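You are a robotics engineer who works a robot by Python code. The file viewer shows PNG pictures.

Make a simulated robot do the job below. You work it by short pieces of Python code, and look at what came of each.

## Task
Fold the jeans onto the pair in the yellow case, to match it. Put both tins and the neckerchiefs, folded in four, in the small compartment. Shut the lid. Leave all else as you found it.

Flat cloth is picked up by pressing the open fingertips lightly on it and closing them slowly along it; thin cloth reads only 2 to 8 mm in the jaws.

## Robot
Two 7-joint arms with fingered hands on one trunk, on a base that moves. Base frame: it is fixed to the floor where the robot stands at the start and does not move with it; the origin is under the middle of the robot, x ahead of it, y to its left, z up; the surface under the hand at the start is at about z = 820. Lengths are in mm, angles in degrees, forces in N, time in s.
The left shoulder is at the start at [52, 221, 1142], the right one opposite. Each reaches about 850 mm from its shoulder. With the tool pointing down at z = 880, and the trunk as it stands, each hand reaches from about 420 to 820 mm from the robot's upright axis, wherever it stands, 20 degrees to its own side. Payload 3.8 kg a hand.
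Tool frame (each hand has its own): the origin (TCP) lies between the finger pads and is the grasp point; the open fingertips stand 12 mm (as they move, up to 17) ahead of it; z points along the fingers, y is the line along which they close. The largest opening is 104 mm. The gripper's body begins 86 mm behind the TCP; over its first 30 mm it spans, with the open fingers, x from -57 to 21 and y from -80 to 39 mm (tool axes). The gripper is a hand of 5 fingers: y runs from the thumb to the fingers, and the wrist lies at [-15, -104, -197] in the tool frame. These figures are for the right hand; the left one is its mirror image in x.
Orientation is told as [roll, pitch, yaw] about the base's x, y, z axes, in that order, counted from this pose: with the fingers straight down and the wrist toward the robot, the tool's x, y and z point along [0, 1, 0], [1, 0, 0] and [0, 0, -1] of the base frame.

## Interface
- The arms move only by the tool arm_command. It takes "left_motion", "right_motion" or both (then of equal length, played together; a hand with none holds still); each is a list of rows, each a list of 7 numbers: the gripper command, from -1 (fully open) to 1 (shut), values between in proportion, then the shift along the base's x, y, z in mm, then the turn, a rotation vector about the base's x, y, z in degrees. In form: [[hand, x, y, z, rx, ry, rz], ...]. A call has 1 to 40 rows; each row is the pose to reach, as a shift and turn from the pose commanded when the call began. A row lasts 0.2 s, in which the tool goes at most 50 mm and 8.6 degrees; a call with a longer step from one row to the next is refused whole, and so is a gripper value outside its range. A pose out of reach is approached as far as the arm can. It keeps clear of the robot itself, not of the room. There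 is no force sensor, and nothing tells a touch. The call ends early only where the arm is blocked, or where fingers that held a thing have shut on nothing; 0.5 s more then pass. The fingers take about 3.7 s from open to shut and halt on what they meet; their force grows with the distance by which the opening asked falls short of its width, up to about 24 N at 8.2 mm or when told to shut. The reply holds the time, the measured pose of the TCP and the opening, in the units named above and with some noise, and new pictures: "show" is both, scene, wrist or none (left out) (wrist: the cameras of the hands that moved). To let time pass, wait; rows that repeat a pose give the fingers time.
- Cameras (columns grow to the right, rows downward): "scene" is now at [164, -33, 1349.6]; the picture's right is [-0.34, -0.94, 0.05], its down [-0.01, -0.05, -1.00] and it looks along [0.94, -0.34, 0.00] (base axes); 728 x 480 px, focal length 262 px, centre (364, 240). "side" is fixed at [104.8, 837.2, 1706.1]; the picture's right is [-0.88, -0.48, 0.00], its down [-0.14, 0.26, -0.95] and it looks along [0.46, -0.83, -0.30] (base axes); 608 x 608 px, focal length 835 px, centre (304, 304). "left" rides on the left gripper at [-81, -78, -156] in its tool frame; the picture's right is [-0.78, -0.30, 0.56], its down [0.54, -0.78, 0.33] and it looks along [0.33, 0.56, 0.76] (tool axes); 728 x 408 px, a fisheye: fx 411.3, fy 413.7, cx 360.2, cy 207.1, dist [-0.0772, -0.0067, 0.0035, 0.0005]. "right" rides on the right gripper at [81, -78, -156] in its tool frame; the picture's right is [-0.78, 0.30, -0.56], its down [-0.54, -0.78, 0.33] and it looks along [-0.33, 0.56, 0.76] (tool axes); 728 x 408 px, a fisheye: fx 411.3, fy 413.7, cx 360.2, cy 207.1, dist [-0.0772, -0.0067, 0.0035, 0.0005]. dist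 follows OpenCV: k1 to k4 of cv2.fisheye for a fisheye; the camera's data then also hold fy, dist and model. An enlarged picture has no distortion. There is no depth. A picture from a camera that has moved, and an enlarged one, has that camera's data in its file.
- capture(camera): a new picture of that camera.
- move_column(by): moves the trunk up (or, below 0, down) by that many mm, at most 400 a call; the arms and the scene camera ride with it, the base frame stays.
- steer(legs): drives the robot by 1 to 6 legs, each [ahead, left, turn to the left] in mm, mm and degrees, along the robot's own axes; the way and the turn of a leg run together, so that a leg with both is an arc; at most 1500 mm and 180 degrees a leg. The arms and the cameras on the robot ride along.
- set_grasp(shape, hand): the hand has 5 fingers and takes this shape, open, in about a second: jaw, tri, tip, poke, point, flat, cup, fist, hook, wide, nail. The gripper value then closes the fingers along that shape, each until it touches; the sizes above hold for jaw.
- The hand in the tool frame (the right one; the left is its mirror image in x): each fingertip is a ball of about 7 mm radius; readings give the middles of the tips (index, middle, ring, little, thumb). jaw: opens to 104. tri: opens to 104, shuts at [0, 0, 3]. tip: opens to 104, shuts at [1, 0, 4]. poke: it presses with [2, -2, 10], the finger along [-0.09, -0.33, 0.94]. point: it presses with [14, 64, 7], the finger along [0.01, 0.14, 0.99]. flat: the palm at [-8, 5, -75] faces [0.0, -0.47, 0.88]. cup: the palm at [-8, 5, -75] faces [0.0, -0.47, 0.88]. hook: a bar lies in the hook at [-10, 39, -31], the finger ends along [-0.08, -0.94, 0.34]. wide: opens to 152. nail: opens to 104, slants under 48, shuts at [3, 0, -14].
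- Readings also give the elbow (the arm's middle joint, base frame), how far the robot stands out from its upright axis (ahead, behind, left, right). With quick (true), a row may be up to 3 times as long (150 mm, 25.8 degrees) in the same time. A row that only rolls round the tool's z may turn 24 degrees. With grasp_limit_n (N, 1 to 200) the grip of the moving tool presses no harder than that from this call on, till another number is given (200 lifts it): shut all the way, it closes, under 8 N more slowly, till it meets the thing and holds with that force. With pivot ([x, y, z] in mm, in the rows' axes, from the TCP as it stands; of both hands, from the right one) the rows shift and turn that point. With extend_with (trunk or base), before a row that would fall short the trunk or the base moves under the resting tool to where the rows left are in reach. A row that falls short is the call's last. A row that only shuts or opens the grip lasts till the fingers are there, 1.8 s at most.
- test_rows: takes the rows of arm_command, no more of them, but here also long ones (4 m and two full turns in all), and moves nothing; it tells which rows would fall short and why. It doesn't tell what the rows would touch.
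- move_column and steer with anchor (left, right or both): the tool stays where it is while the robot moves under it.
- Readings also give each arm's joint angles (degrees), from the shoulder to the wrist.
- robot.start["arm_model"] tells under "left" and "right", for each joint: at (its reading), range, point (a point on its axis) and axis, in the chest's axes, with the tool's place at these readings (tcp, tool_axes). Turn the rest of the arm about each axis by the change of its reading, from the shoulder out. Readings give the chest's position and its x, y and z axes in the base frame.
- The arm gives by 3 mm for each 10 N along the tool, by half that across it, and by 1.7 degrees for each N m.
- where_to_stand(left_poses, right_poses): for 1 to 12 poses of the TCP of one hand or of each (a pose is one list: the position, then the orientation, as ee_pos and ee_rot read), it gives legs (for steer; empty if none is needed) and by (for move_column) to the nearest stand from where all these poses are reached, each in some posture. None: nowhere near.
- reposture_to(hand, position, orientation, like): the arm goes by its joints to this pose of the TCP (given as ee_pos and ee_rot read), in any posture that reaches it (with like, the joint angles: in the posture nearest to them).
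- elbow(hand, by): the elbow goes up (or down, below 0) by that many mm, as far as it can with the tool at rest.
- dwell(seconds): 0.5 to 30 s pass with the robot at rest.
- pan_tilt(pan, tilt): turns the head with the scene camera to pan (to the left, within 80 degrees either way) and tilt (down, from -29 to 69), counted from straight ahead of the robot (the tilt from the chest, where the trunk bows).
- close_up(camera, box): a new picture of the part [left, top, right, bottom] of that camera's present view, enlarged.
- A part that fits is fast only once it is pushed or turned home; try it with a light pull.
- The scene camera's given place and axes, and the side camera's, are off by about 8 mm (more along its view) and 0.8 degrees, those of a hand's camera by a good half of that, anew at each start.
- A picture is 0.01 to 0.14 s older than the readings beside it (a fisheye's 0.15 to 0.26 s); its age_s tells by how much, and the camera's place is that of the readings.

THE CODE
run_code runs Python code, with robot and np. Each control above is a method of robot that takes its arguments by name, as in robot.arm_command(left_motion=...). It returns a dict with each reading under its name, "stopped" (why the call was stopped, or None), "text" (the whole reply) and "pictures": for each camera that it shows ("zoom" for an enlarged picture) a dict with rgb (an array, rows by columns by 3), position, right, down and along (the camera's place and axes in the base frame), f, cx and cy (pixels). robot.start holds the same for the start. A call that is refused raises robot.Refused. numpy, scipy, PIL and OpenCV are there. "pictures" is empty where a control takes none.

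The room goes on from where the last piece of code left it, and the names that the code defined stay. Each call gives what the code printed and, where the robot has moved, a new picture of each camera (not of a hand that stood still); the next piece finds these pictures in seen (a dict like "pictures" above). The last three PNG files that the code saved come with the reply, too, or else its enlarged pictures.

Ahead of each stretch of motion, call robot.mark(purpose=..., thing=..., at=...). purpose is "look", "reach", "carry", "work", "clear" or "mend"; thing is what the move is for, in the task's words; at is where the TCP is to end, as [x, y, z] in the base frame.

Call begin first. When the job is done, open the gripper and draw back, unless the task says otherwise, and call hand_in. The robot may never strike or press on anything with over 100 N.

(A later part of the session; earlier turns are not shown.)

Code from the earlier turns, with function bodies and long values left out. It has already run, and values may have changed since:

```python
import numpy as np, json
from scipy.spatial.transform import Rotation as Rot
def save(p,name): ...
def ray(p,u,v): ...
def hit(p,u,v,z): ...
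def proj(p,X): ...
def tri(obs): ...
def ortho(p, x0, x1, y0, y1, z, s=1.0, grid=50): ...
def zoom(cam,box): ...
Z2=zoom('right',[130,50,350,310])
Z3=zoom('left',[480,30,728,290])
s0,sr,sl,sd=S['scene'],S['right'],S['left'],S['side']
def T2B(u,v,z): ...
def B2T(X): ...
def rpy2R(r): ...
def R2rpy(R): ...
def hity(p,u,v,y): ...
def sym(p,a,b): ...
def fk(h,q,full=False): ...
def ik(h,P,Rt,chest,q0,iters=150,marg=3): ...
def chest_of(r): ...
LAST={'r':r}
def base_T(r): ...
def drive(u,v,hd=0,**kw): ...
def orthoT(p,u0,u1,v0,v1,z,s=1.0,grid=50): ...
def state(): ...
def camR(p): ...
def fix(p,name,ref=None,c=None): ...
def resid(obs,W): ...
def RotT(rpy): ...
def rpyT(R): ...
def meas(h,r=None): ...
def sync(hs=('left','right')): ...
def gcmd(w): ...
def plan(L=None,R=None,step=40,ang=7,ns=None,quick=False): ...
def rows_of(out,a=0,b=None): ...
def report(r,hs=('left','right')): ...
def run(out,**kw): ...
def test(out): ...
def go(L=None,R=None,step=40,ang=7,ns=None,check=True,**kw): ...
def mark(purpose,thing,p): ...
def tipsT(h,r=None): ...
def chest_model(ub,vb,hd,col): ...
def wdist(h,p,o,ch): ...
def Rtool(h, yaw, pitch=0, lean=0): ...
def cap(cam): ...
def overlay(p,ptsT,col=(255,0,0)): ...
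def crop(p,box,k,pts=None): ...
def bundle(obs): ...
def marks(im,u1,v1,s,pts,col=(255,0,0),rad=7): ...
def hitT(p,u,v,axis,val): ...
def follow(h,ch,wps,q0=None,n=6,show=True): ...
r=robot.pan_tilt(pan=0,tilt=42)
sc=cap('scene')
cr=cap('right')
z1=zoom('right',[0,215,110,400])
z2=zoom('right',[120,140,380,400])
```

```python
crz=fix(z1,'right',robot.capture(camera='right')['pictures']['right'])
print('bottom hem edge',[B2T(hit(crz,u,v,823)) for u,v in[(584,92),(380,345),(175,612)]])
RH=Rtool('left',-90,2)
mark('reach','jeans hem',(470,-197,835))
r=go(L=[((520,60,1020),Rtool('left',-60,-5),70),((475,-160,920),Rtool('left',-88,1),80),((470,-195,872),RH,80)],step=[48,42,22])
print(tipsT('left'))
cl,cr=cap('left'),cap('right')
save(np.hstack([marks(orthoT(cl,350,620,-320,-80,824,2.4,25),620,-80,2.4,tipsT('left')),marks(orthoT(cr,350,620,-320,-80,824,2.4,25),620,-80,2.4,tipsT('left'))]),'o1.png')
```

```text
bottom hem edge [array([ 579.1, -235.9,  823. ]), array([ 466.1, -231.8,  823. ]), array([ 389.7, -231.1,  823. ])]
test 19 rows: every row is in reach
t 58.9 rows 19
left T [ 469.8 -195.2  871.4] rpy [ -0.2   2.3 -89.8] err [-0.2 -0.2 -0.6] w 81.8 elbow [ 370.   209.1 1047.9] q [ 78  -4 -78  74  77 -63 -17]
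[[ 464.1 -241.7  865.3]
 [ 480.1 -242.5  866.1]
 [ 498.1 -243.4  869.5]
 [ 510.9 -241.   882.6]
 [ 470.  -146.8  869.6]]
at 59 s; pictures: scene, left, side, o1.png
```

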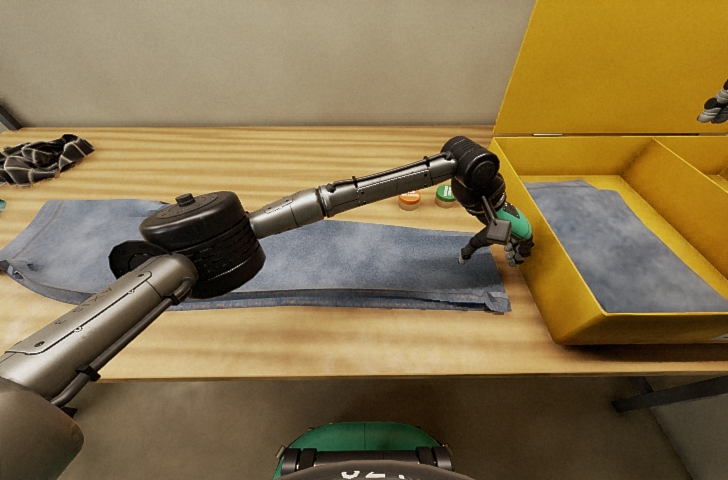

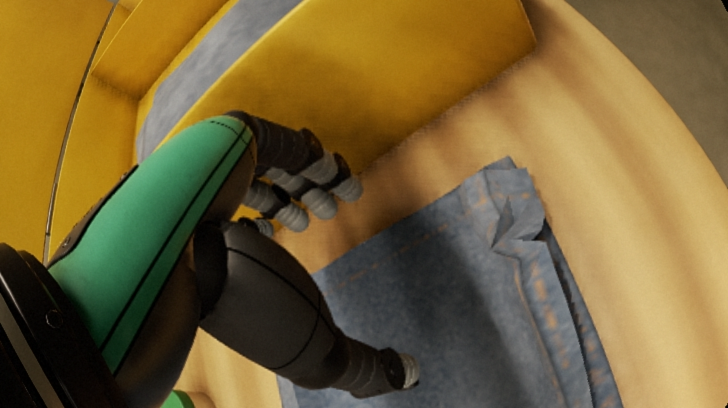

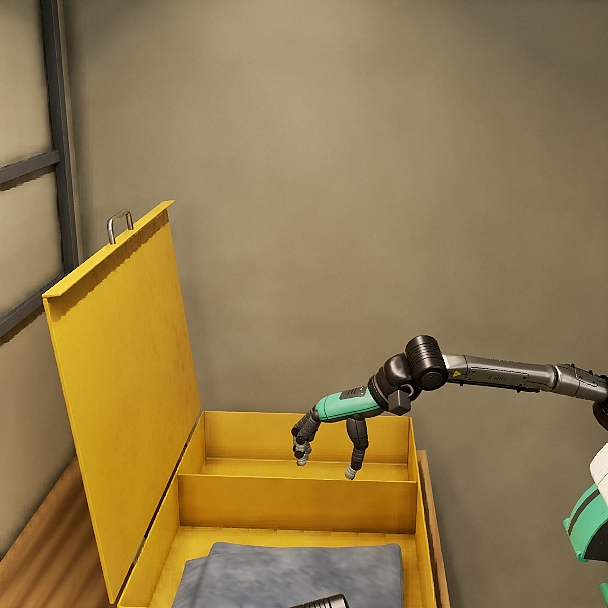

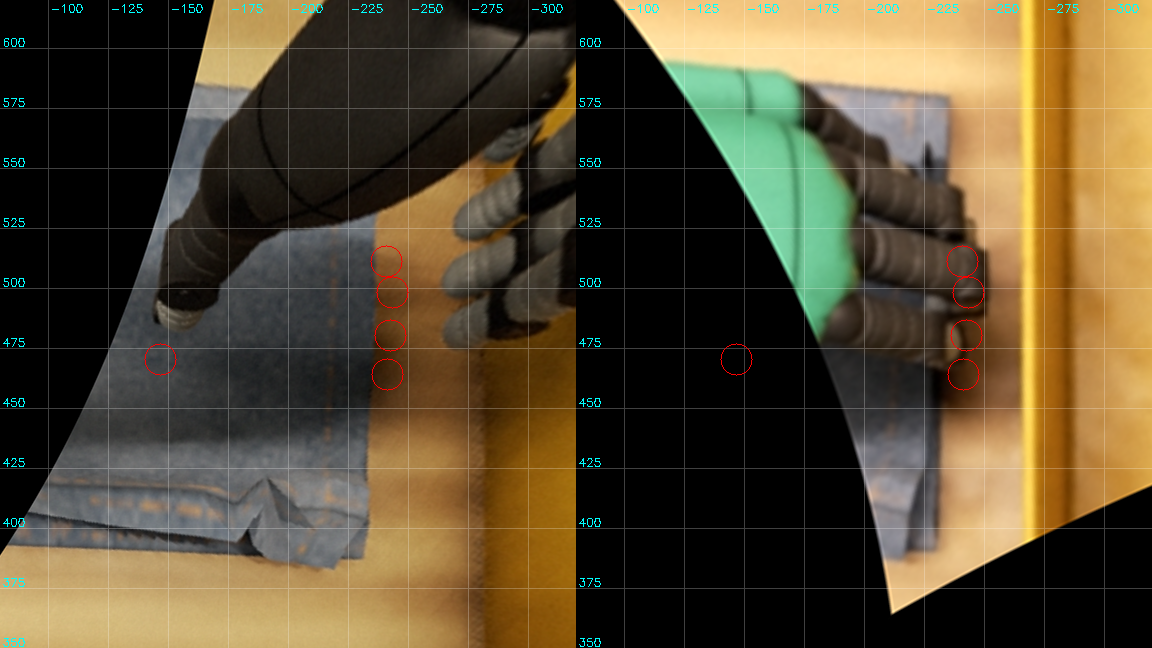

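```python
r=go(L=[((470,-199,852),None,80),((470,-199,833),None,80)],ns=[2,3])
print(tipsT('left'))
z1=zoom('scene',[440,225,550,315]); save(z1,'z1.png')
```

```text
test 5 rows: every row is in reach
t 60.2 rows 5
left T [ 470.1 -199.9  835.5] rpy [ -0.1   2.1 -89.8] err [ 0.1 -0.9  2.5] w 81.5 elbow [ 371.9  206.2 1054.1] q [ 80  -4 -86  70  82 -55 -18]
[[ 464.3 -246.3  829.5]
 [ 480.3 -247.2  830.3]
 [ 498.3 -248.1  833.8]
 [ 511.1 -245.6  847. ]
 [ 470.3 -151.5  833.6]]
at 60 s; pictures: scene, left, side, z1.png
```

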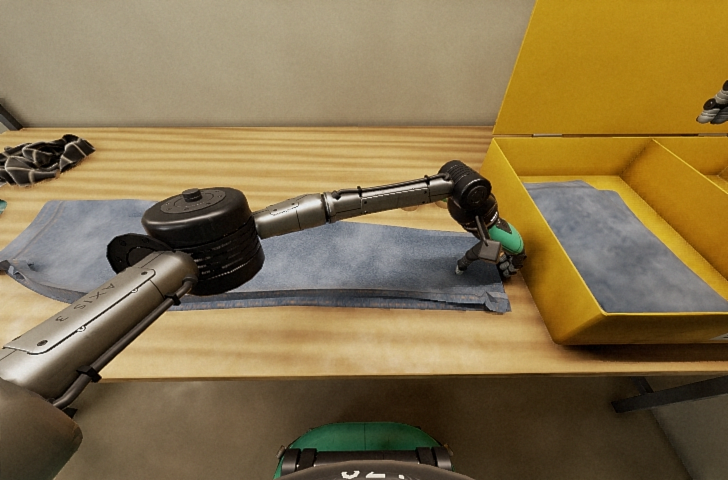

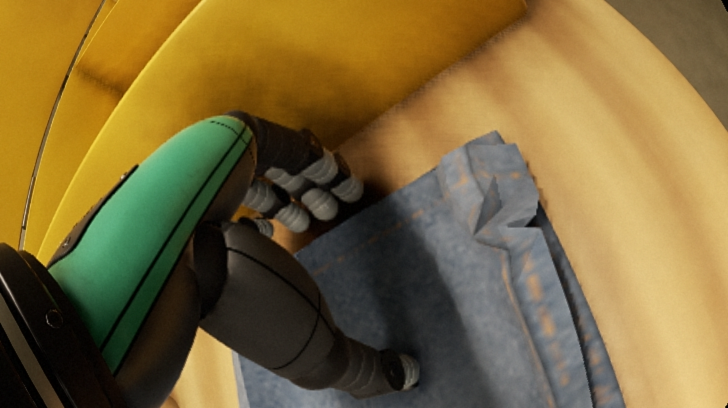

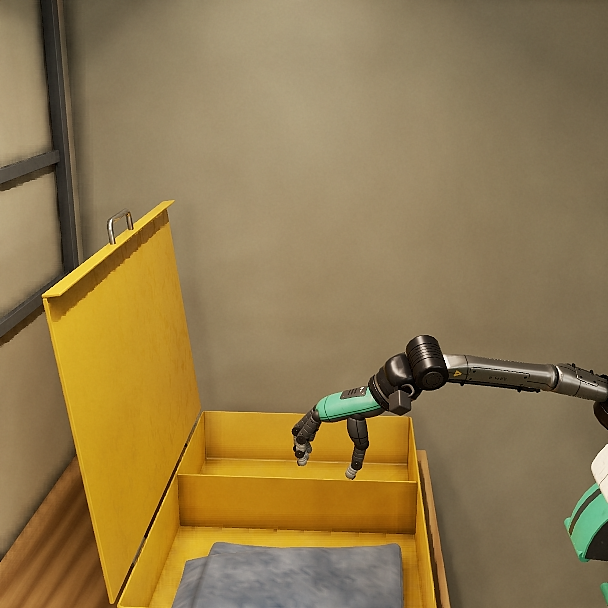

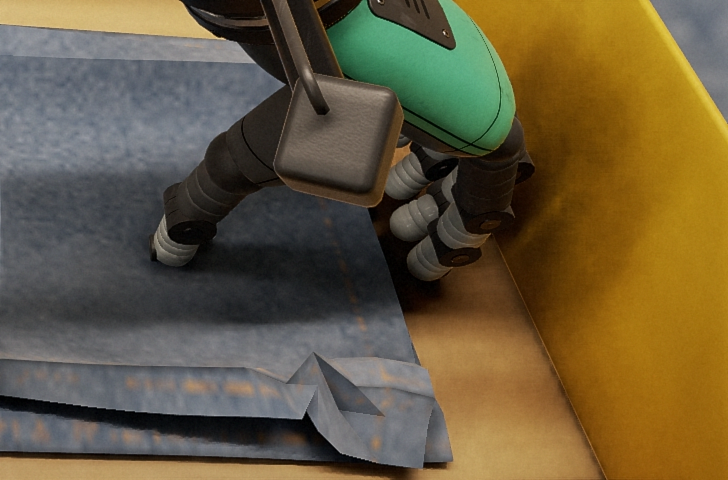

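```python
mark('work','jeans hem',(470,-172,833))
r=go(L=[((470,-174,833),None,0),(None,None,0)],ns=[14,1])
print(np.array(r['left_fingertips']))
z1=zoom('scene',[440,225,550,315]); 
r=go(L=[((470,-168,860),None,0),((472,-150,915),Rtool('left',-90,-8),0)],step=[12,22])
z2=zoom('scene',[400,190,560,320]); z3=zoom('right',[0,130,170,400])
save(np.hstack([z1['rgb'],z2['rgb']]),'z1.png'); save(z3,'z3.png')
```

```text
test 15 rows: every row is in reach
t 64.3 rows 15
left T [ 470.2 -175.5  835.5] rpy [  0.    1.8 -89.9] err [ 0.2 -1.5  2.5] w 12.1 elbow [ 374.2  232.5 1050. ] q [ 80   1 -86  76  81 -55 -18]
[[ -8.1  14.1   4.6]
 [ 11.1  15.    3.9]
 [ 27.4  10.5   1.3]
 [ 42.3  12.2 -12.4]
 [ -0.6  -2.8  -0.3]]
test 6 rows: every row is in reach
t 66.2 rows 6
left T [ 472.7 -149.8  915. ] rpy [  0.   -8.  -90.1] err [0.7 0.2 0. ] w 10.5 elbow [ 377.6  289.5 1062.1] q [ 82  12 -79  90  86 -54 -18]
at 66 s; pictures: scene, left, side, z1.png, z3.png
```

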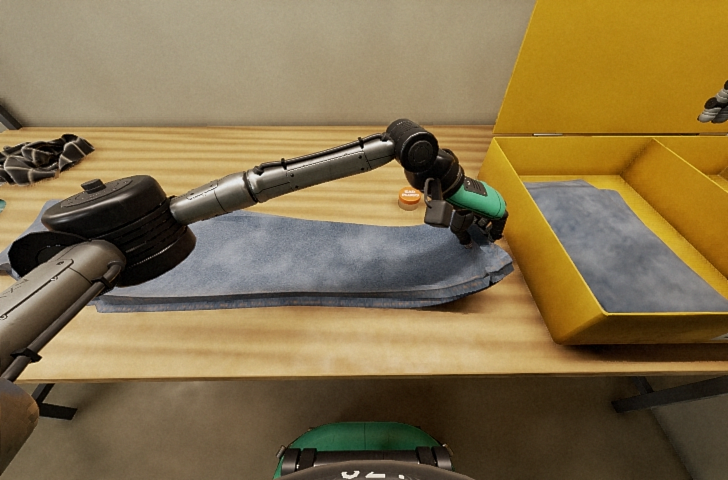

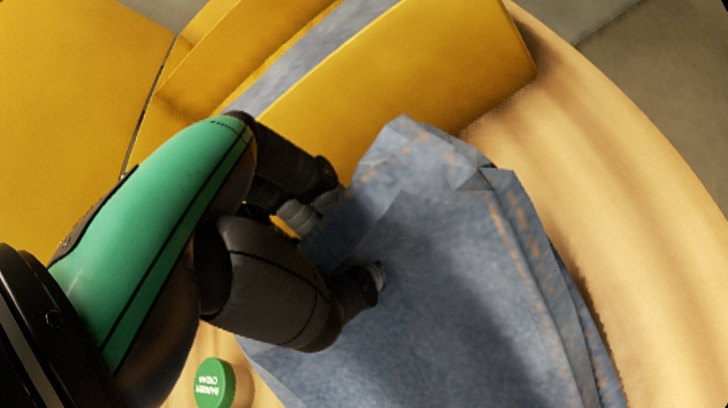

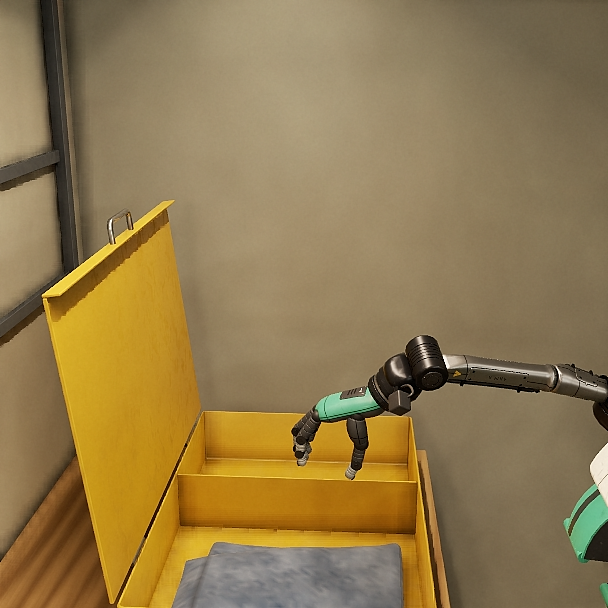

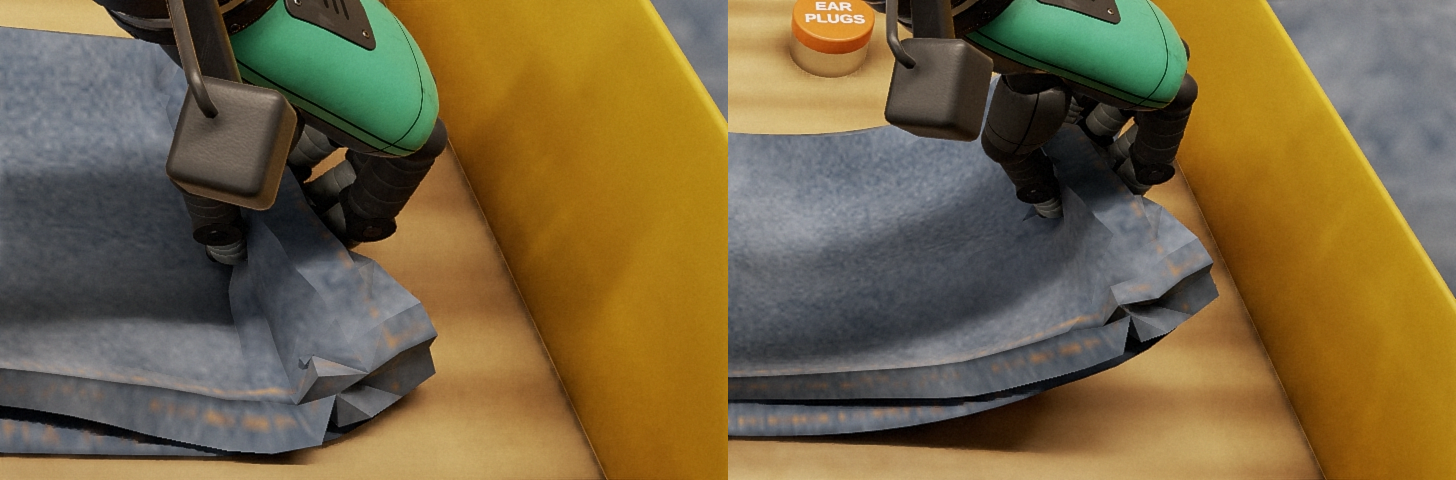

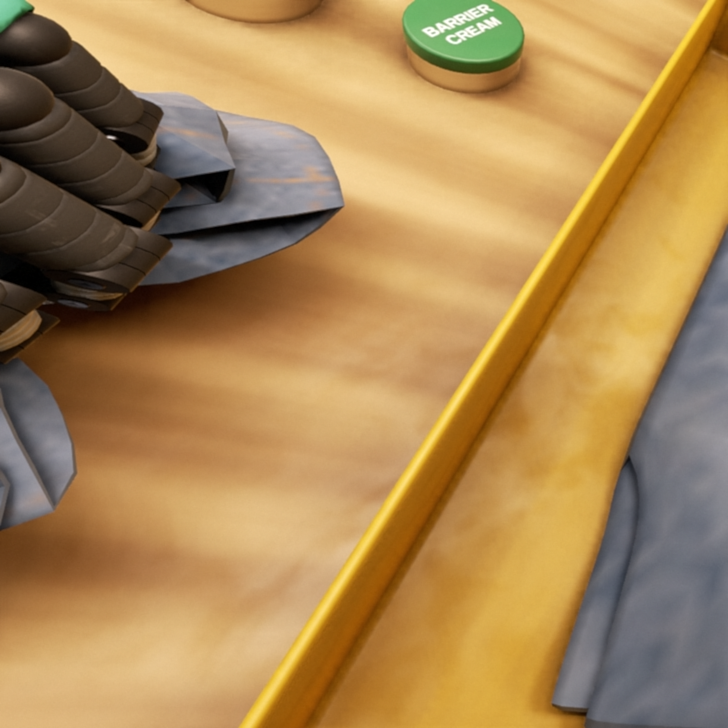

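```python
mark('work','jeans hem',(500,332,868))
r=go(L=[((476,-70,980),Rtool('left',-90,-18),0),((486,90,1032),Rtool('left',-90,-25),0),((496,235,970),Rtool('left',-89,-28),0),((500,310,900),Rtool('left',-88,-28),0),((501,330,872),Rtool('left',-88,-28),0)],step=[30,36,34,26,14])
sc=cap('scene'); save(orthoT(sc,300,800,-100,900,845,1.3),'o1.png')
```

```text
test 21 rows: every row is in reach
t 71.0 rows 21
left T [501.1 329.6 872. ] rpy [ -0.3 -27.9 -87.7] err [ 0.1 -0.4  0. ] w 10.5 elbow [ 186.   524.7 1057.1] q [ 45  70 -46  82 141 -78 -94]
at 71 s; pictures: scene, left, side, o1.png
```

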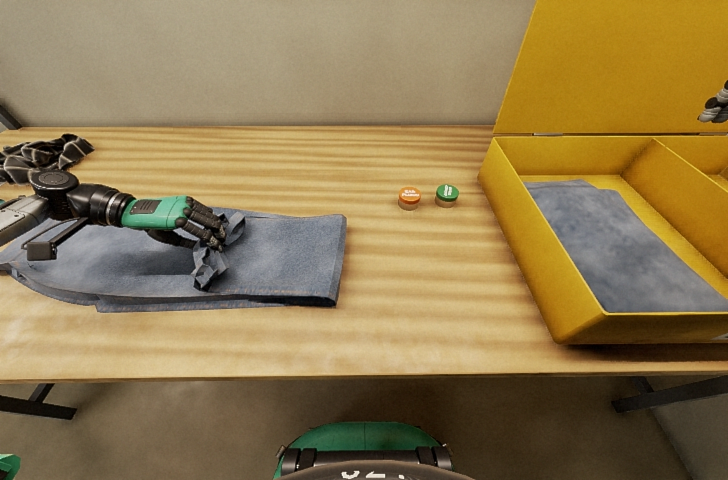

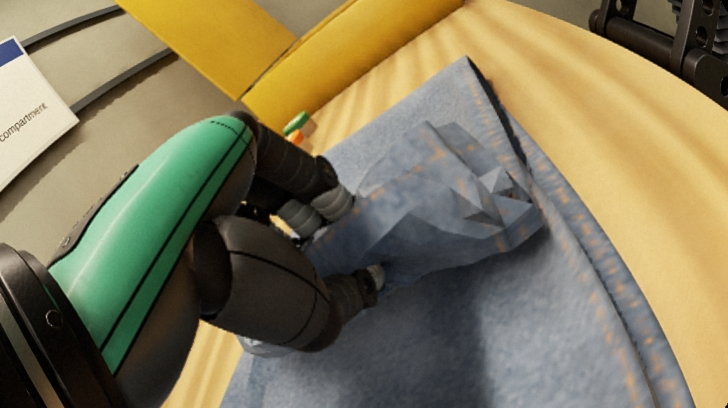

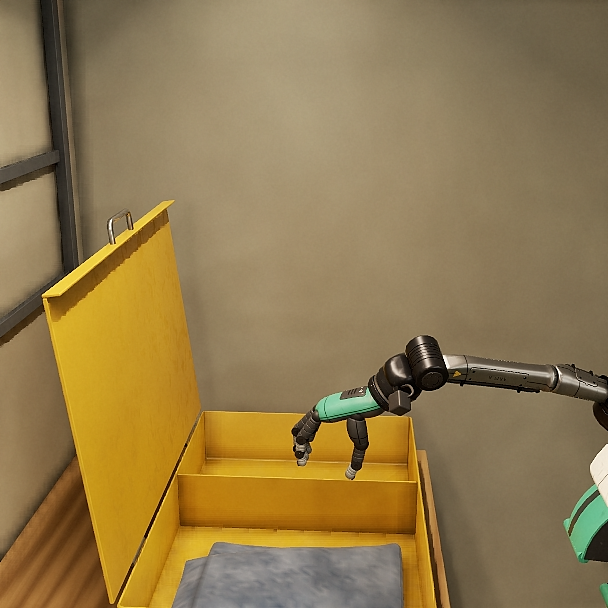

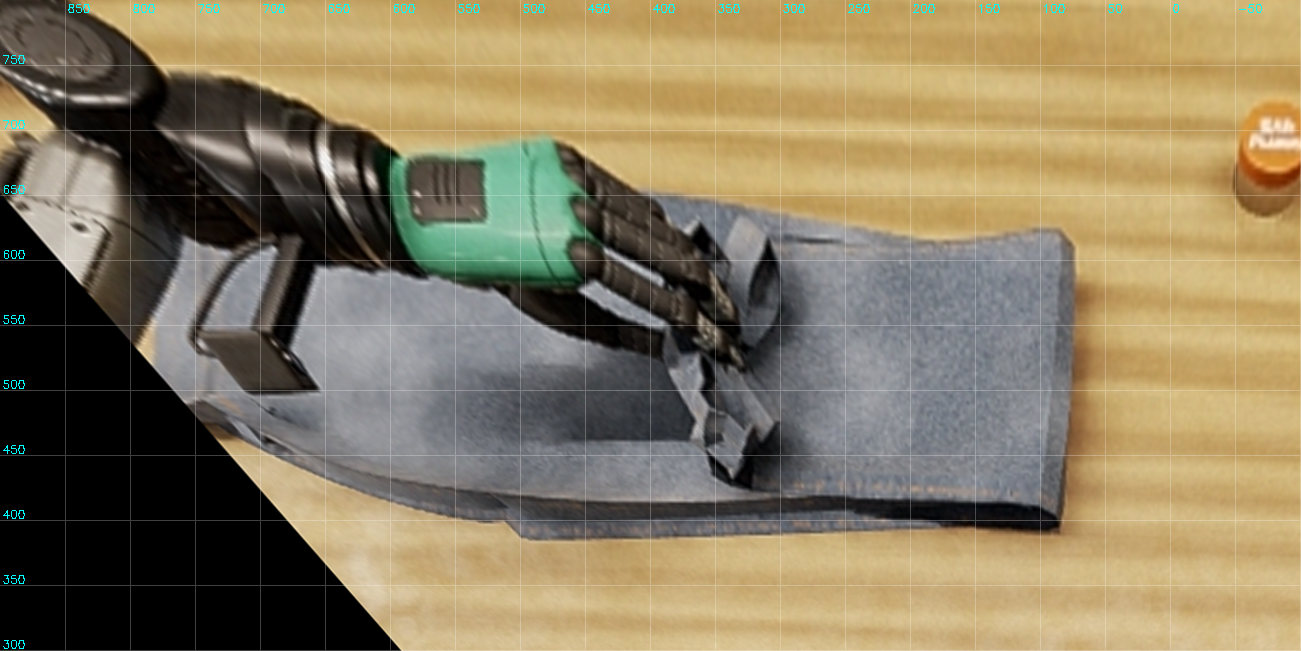

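```python
mark('clear','jeans hem',(505,470,960))
r=go(L=[((501,340,872),Rtool('left',-88,-24),0),((501,362,874),Rtool('left',-88,-10),46),((503,420,876),Rtool('left',-86,-6),54),((510,480,960),Rtool('left',-75,-5),70)],ns=[1,7,4,4])
sc=cap('scene'); save(orthoT(sc,300,800,-100,900,845,1.3),'o1.png')
z1=zoom('scene',[140,190,360,320]); save(z1,'z1.png')
```

```text
test 16 rows: every row is in reach
t 74.8 rows 16
left T [509.8 480.2 960.2] rpy [ -0.   -5.1 -75. ] err [-0.2  0.2  0.2] w 70.7 elbow [ 170.2  540.6 1111.9] q [ 60  78 -43  77 122 -89 -78]
at 75 s; pictures: scene, left, side, o1.png, z1.png
```

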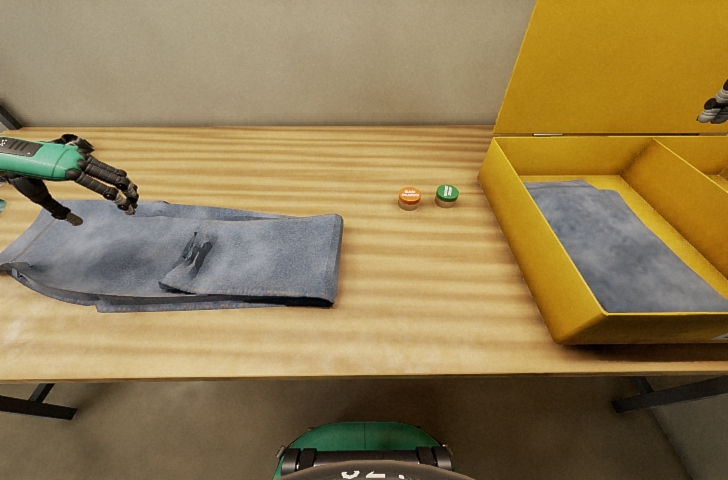

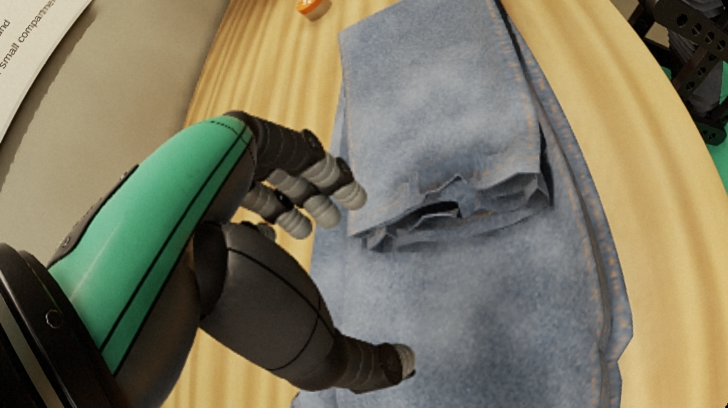

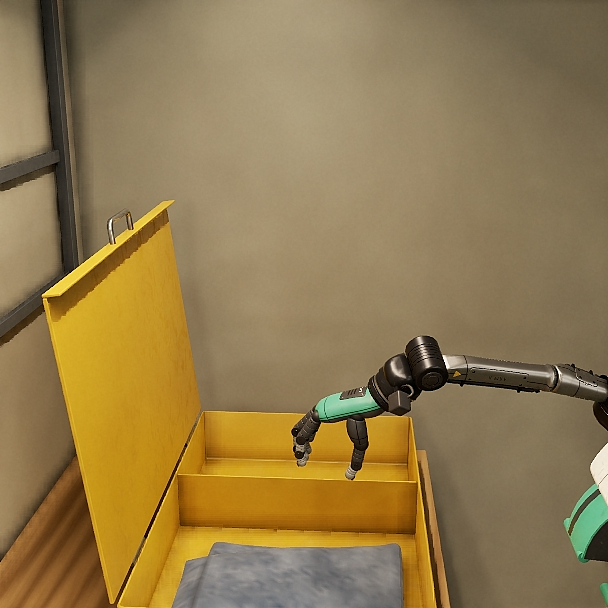

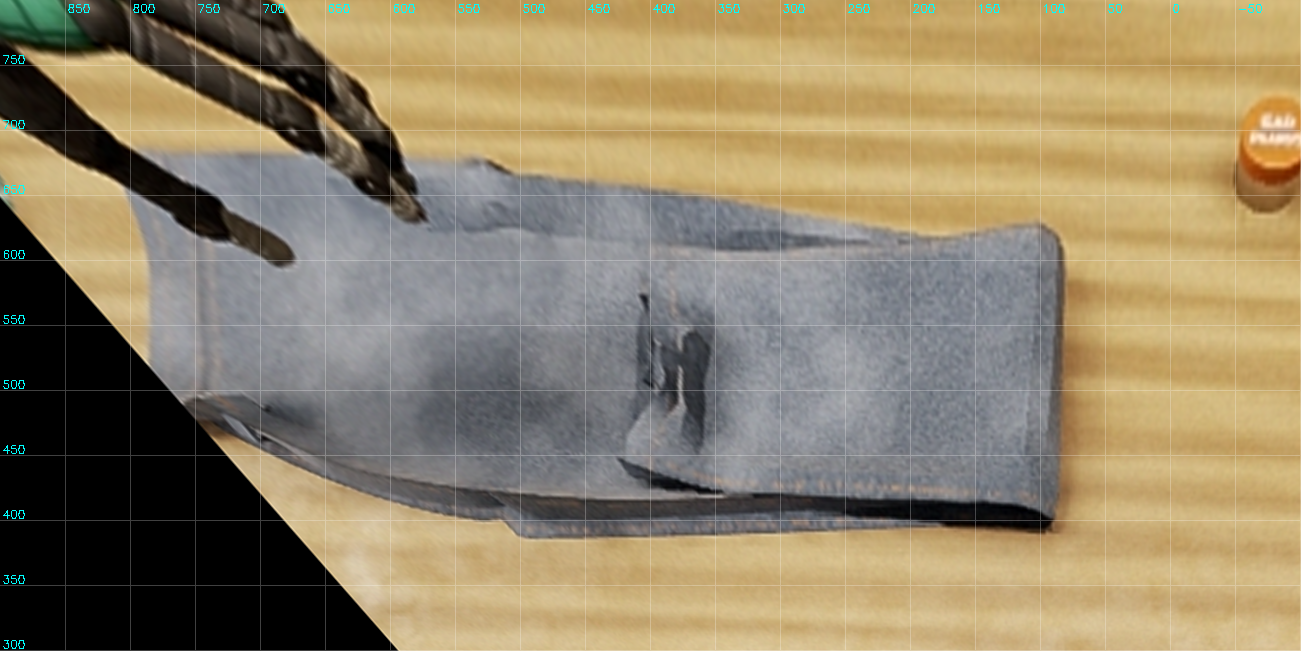

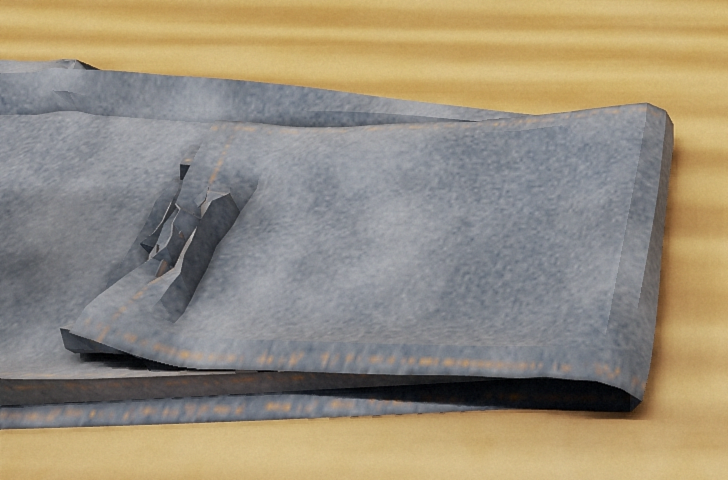

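```python
z1=zoom('left',[340,120,570,300]); save(z1,'z1.png')
for vb,hd in [(400,0),(440,0)]:
    print(vb,hd); ch=chest_model(60,vb,hd,0)
    follow('left',ch,[((560,760,900),Rtool('left',-85)),((560,755,840),Rtool('left',-88,-2)),((560,430,1130),Rtool('left',-88,0)),((560,120,880),Rtool('left',-90,10)),((520,110,845),Rtool('left',-90,4))])
    follow('right',ch,[((560,400,1000),Rtool('right',45)),((585,755,840),Rtool('right',90,2)),((585,430,1130),Rtool('right',90,-20)),((585,120,880),Rtool('right',90,-25))])
```

```text
400 0
   (560, 760, 900) e0 [ 62  65 -48  79 110 -87 -77] elbow [ 238.  878. 1074.]
   (560, 755, 840) e0 [ 57  62 -49  74 111 -84 -86] elbow [ 242.  869. 1054.]
   (560, 430, 1130) e0 [ 95  27 -53  83 102 -93 -28] elbow [ 383.  734. 1144.]
   (560, 120, 880) e31 [ 89 -20 -85  41  91 -62 -31] elbow [ 373.  494. 1103.]
   (520, 110, 845) e7 [ 86 -20 -90  45  94 -54 -30] elbow [ 370.  494. 1085.]
   (560, 400, 1000) e0 [  75   31  -55  108 -117   82 -159] elbow [ 361.   51. 1055.]
   (585, 755, 840) e126 [  98  -17 -112   60  -98   28 -169] elbow [ 383.  291. 1129.]
   (585, 430, 1130) e151 [ 117   43  -89  112  -85   38 -169] elbow [ 335.    3. 1216.]
   (585, 120, 880) e42 [ 102   40 -144   43 -161  -89 -121] elbow [ 346.    3. 1133.]
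440 0
   (560, 760, 900) e0 [ 62  64 -48  84 109 -84 -71] elbow [ 241.  915. 1071.]
   (560, 755, 840) e0 [ 57  61 -50  80 110 -80 -80] elbow [ 244.  906. 1050.]
   (560, 430, 1130) e0 [ 96  22 -55  81 100 -91 -26] elbow [ 392.  747. 1149.]
   (560, 120, 880) e61 [ 88 -20 -84  43  88 -59 -27] elbow [ 373.  534. 1099.]
   (520, 110, 845) e39 [ 83 -20 -87  47  88 -53 -25] elbow [ 367.  534. 1075.]
   (560, 400, 1000) e0 [  74   37  -52  111 -114   82 -162] elbow [ 343.   61. 1055.]
   (585, 755, 840) e135 [ 108  -16 -123   61  -87   22 -169] elbow [ 384.  324. 1170.]
   (585, 430, 1130) e162 [ 102   47  -72  115  -91   49 -169] elbow [ 332.   26. 1163.]
   (585, 120, 880) e34 [  97   39 -144   30 -161  -98 -121] elbow [ 349.   48. 1113.]
at 75 s; pictures: z1.png
```

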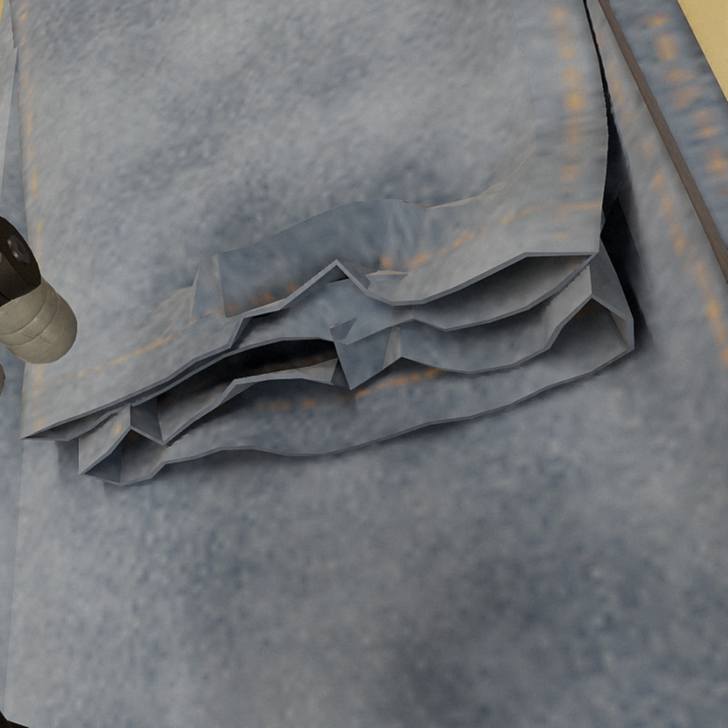

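```python
for ub,vb,hd in [(85,300,0),(85,330,-5),(85,280,0)]:
    print(ub,vb,hd); ch=chest_model(ub,vb,hd,0)
    follow('left',ch,[((570,760,900),Rtool('left',-85)),((572,770,835),Rtool('left',-88,-2)),((572,430,1140),Rtool('left',-88,8)),((572,120,890),Rtool('left',-90,15)),((545,110,845),Rtool('left',-90,12))])
```

```text
85 300 0
   (570, 760, 900) e0 [ 64  67 -46  63 111 -96 -91] elbow [ 257.  782. 1083.]
   (572, 770, 835) e0 [  61   61  -48   51  110  -95 -103] elbow [ 276.  767. 1062.]
   (572, 430, 1140) e0 [  96   36  -50   86  103 -105  -32] elbow [ 386.  677. 1149.]
   (572, 120, 890) e0 [ 84  -9 -75  58  79 -77 -27] elbow [ 415.  449. 1081.]
   (545, 110, 845) e0 [ 78  -6 -78  65  76 -71 -24] elbow [ 410.  464. 1050.]
85 330 -5
   (570, 760, 900) e0 [ 55  79 -46  75 119 -88 -88] elbow [ 249.  822. 1105.]
   (572, 770, 835) e0 [ 52  73 -48  65 119 -87 -99] elbow [ 265.  811. 1080.]
   (572, 430, 1140) e0 [  94   40  -48   91  103 -104  -27] elbow [ 409.  695. 1144.]
   (572, 120, 890) e0 [ 84  -7 -74  57  77 -77 -25] elbow [ 429.  457. 1080.]
   (545, 110, 845) e0 [ 78  -4 -77  64  74 -70 -21] elbow [ 424.  471. 1049.]
85 280 0
   (570, 760, 900) e0 [ 66  66 -46  58 109 -98 -95] elbow [ 264.  759. 1084.]
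   (572, 770, 835) e0 [  64   59  -48   44  107  -98 -107] elbow [ 288.  740. 1064.]
   (572, 430, 1140) e0 [  95   39  -49   86  104 -106  -34] elbow [ 379.  666. 1147.]
   (572, 120, 890) e0 [ 83  -4 -74  63  78 -78 -27] elbow [ 418.  451. 1075.]
   (545, 110, 845) e0 [ 77  -2 -77  70  75 -72 -23] elbow [ 411.  464. 1044.]
at 75 s; pictures: none, as the robot has not moved
```

```python
mark('reach','jeans waistband',(572,770,835))
r=drive(85,305,0); sync(); report(r)
sc=cap('scene'); cl=cap('left'); save(orthoT(sc,300,800,0,950,835,1.3),'o1.png')
z1=zoom('scene',[40,170,240,320]); save(z1,'z1.png')
```

```text
base T [ 84.4 308.7   0.4] stopped None
left T [548.1 756.  959. ] rpy [  0.   -5.1 -74.7] err [0. 0. 0.] w 70.7 elbow [ 208.   813.1 1112. ] q [ 60  78 -43  77 122 -89 -78]
right T [ 535.9 -139.4 1109.5] rpy [ -0.1 -12.   -9.9] err [0. 0. 0.] w 58.9 elbow [  77.3 -191.4 1204.1] q [  69  111  -42  120  -94   58 -150]
at 77 s; pictures: scene, right, left, side, o1.png, z1.png
```

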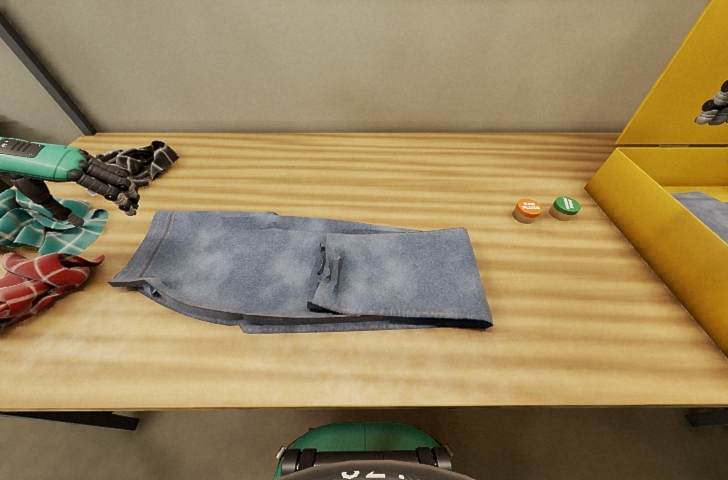

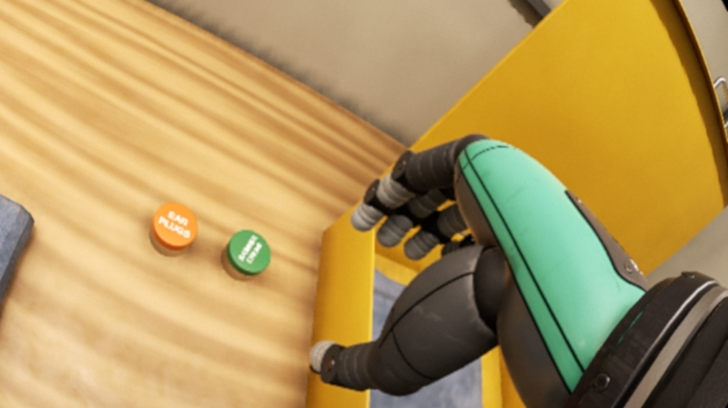

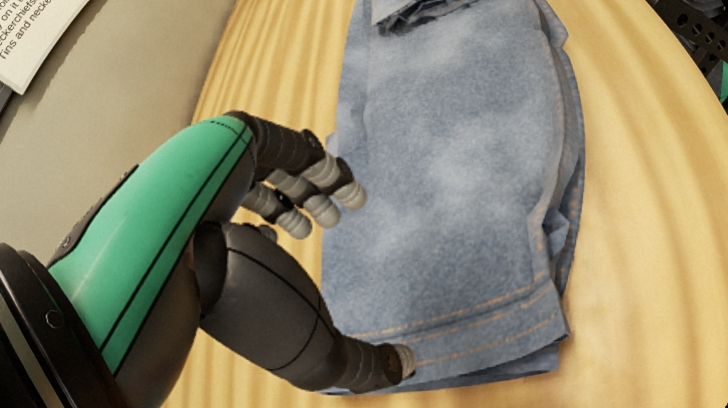

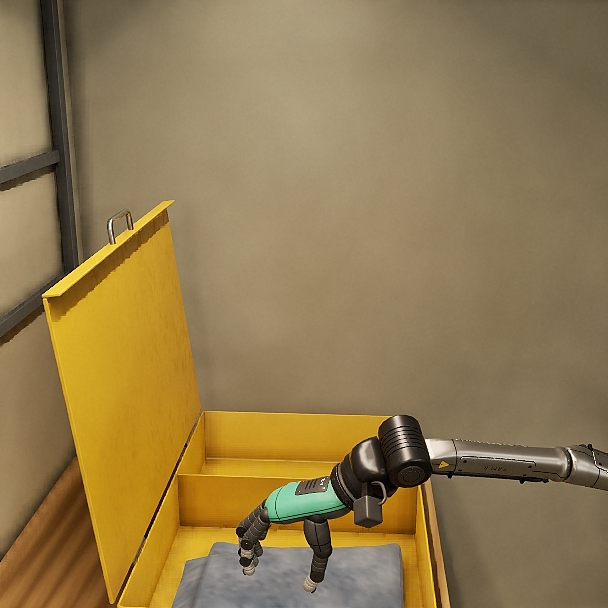

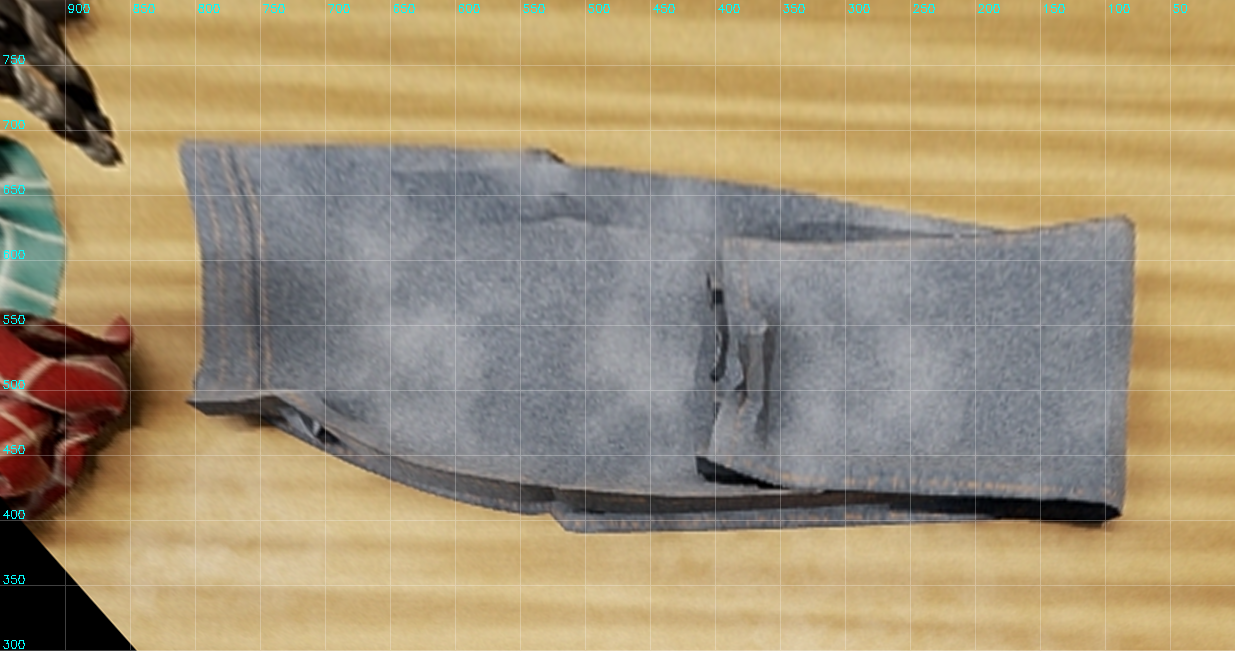

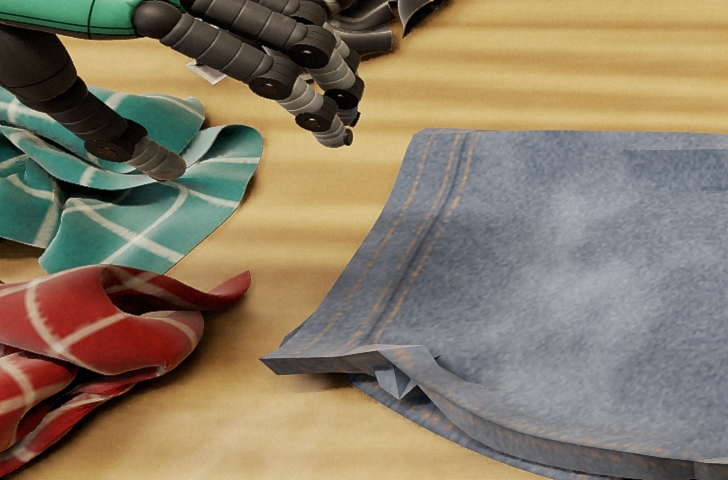

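```python
print([B2T(hit(cl,u,v,823)) for u,v in[(558,370),(480,383),(400,392)]],[B2T(hit(cl,u,v,834)) for u,v in[(567,335),(480,368),(420,385)]])
RW=Rtool('left',-88,-2)
r=go(L=[((574,778,890),RW,62),((575,780,862),RW,60)],step=[30,14])
cl=cap('left'); print(tipsT('left'))
save(marks(orthoT(cl,450,720,650,900,824,2.4,25),720,900,2.4,tipsT('left')),'o1.png')
```

```text
[array([489.2, 803.6, 823. ]), array([546.4, 800.6, 823. ]), array([611.9, 798.7, 823. ])] [array([478.6, 783. , 834. ]), array([541.7, 791. , 834. ]), array([588.5, 796.2, 834. ])]
test 6 rows: every row is in reach
t 78.8 rows 6
left T [574.6 778.3 862.8] rpy [  0.   -2.  -87.9] err [-0.4 -1.7  0.8] w 60.1 elbow [ 276.2  777.  1069.1] q [  63   61  -46   53  108  -98 -100]
[[569.8 740.4 859.5]
 [586.8 741.2 860. ]
 [602.4 741.  864.2]
 [617.7 741.2 876.6]
 [572.9 815.5 858. ]]
at 79 s; pictures: scene, left, side, o1.png
```

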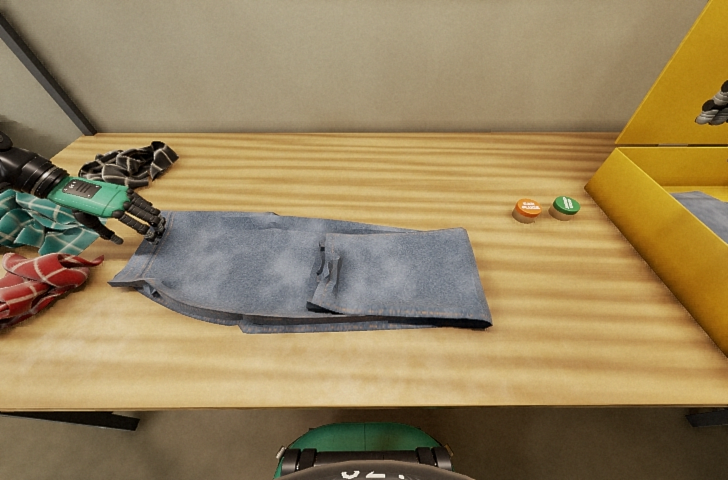

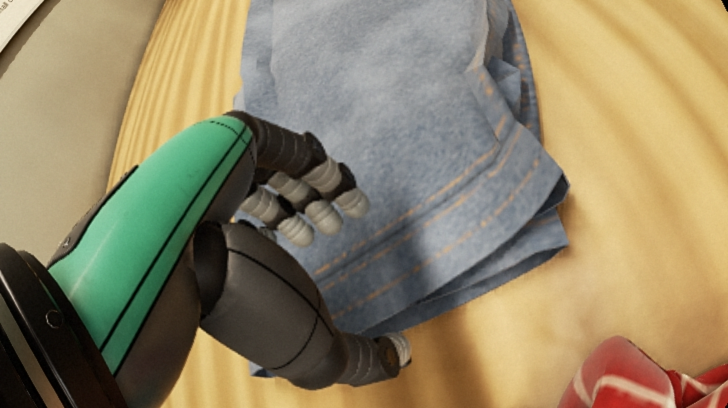

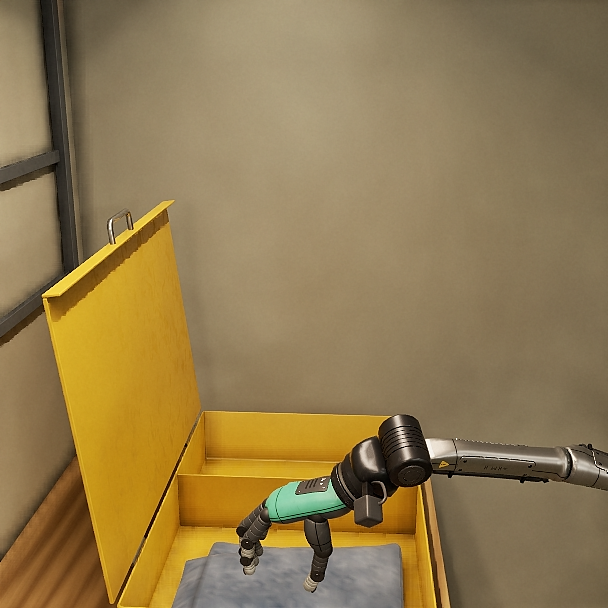

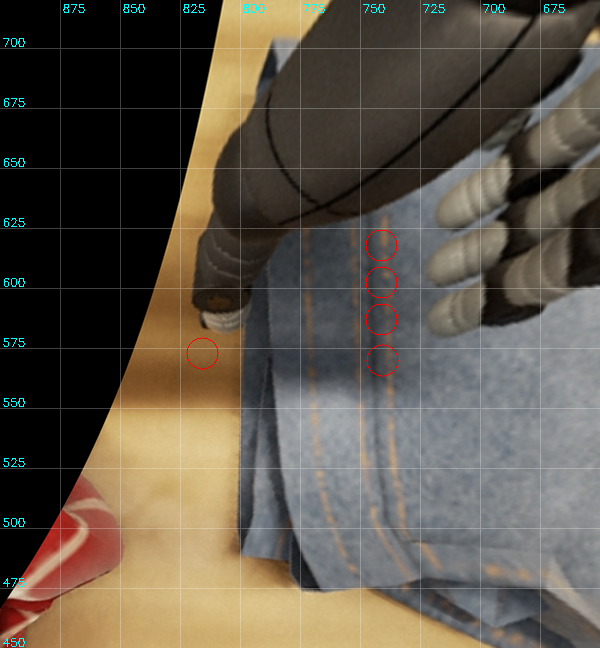

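```python
r=go(L=[((575,776,850),Rtool('left',-88,-3.5),60),((575,776,833),None,60)],ns=[2,3])
print(tipsT('left'))
mark('work','jeans waistband',(575,755,833))
r=go(L=[((575,755,832.5),Rtool('left',-88,-3),0),(None,None,0)],ns=[11,1],grasp_limit_n=14)
z1=zoom('scene',[80,190,240,320])
r=go(L=[((575,750,860),None,0),((575,730,920),Rtool('left',-88,0),0)],step=[12,22])
z2=zoom('scene',[60,170,240,320])
save(np.hstack([z1['rgb'],z2['rgb']]),'z1.png')
```

```text
test 5 rows: every row is in reach
t 80.1 rows 5
left T [574.5 774.2 836. ] rpy [ -0.   -3.5 -87.8] err [-0.5 -1.8  3. ] w 60.1 elbow [ 280.1  770.8 1058. ] q [  61   59  -46   50  109  -96 -104]
[[569.8 736.3 833.7]
 [587.2 737.9 835.1]
 [602.4 737.1 838.4]
 [617.7 737.6 850.8]
 [572.7 811.3 830.2]]
test 12 rows: every row is in reach
t 83.1 rows 12
left T [575.3 752.4 837.5] rpy [  0.4  -3.3 -88. ] err [ 0.3 -2.6  5. ] w 14.9 elbow [ 270.   775.4 1056.1] q [  58   61  -45   56  110  -94 -100]
test 6 rows: every row is in reach
t 84.9 rows 6
left T [574.6 728.3 920.9] rpy [ -0.2  -0.1 -87.9] err [-0.4 -1.7  0.9] w 7.8 elbow [ 261.7  788.4 1083.1] q [ 64  66 -45  70 110 -97 -86]
at 85 s; pictures: scene, left, side, z1.png
```

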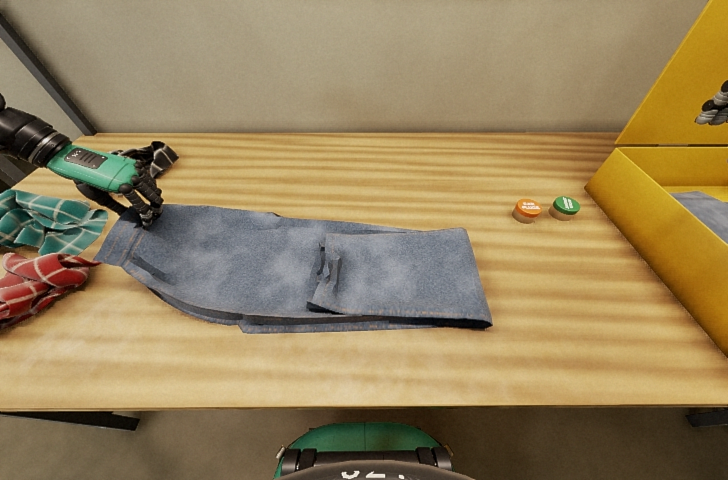

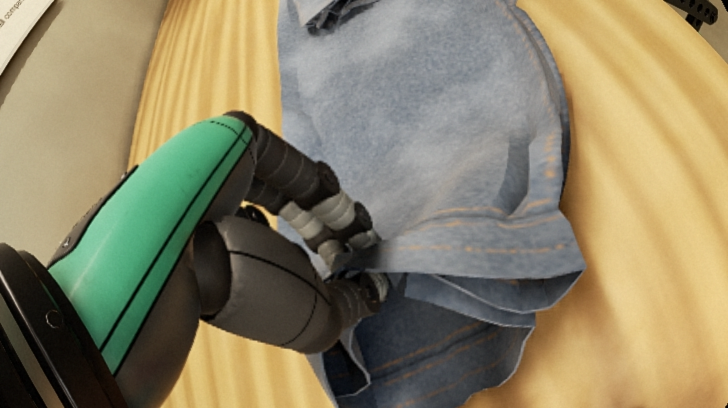

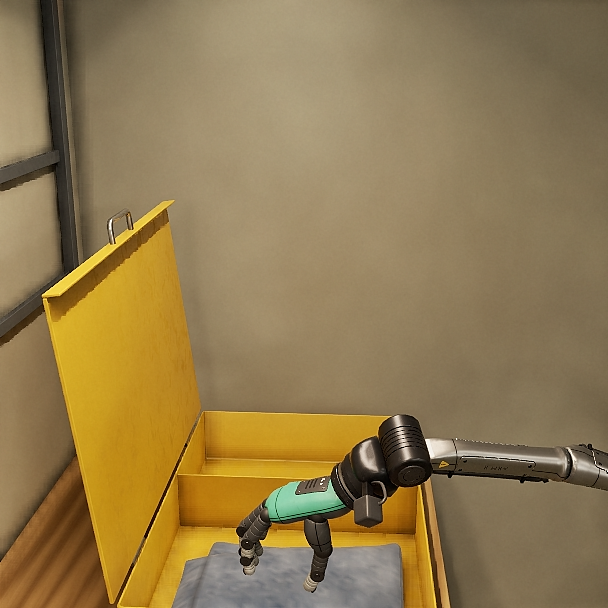

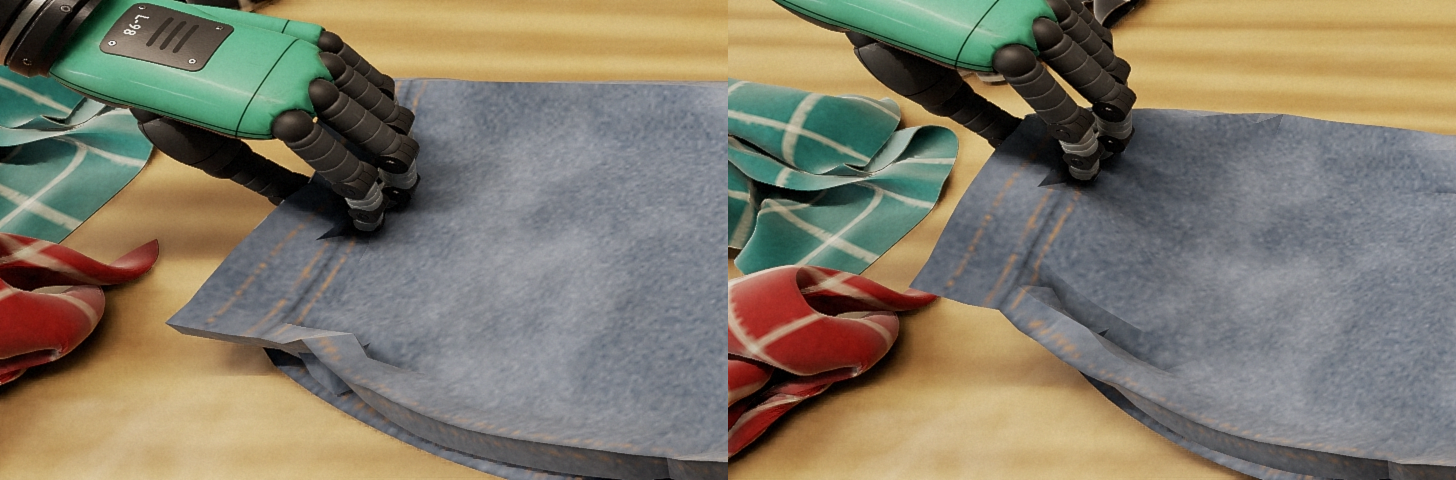

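```python
z1=zoom('left',[290,170,600,408]); save(z1,'z1.png')
```

```text
at 85 s; pictures: z1.png
```

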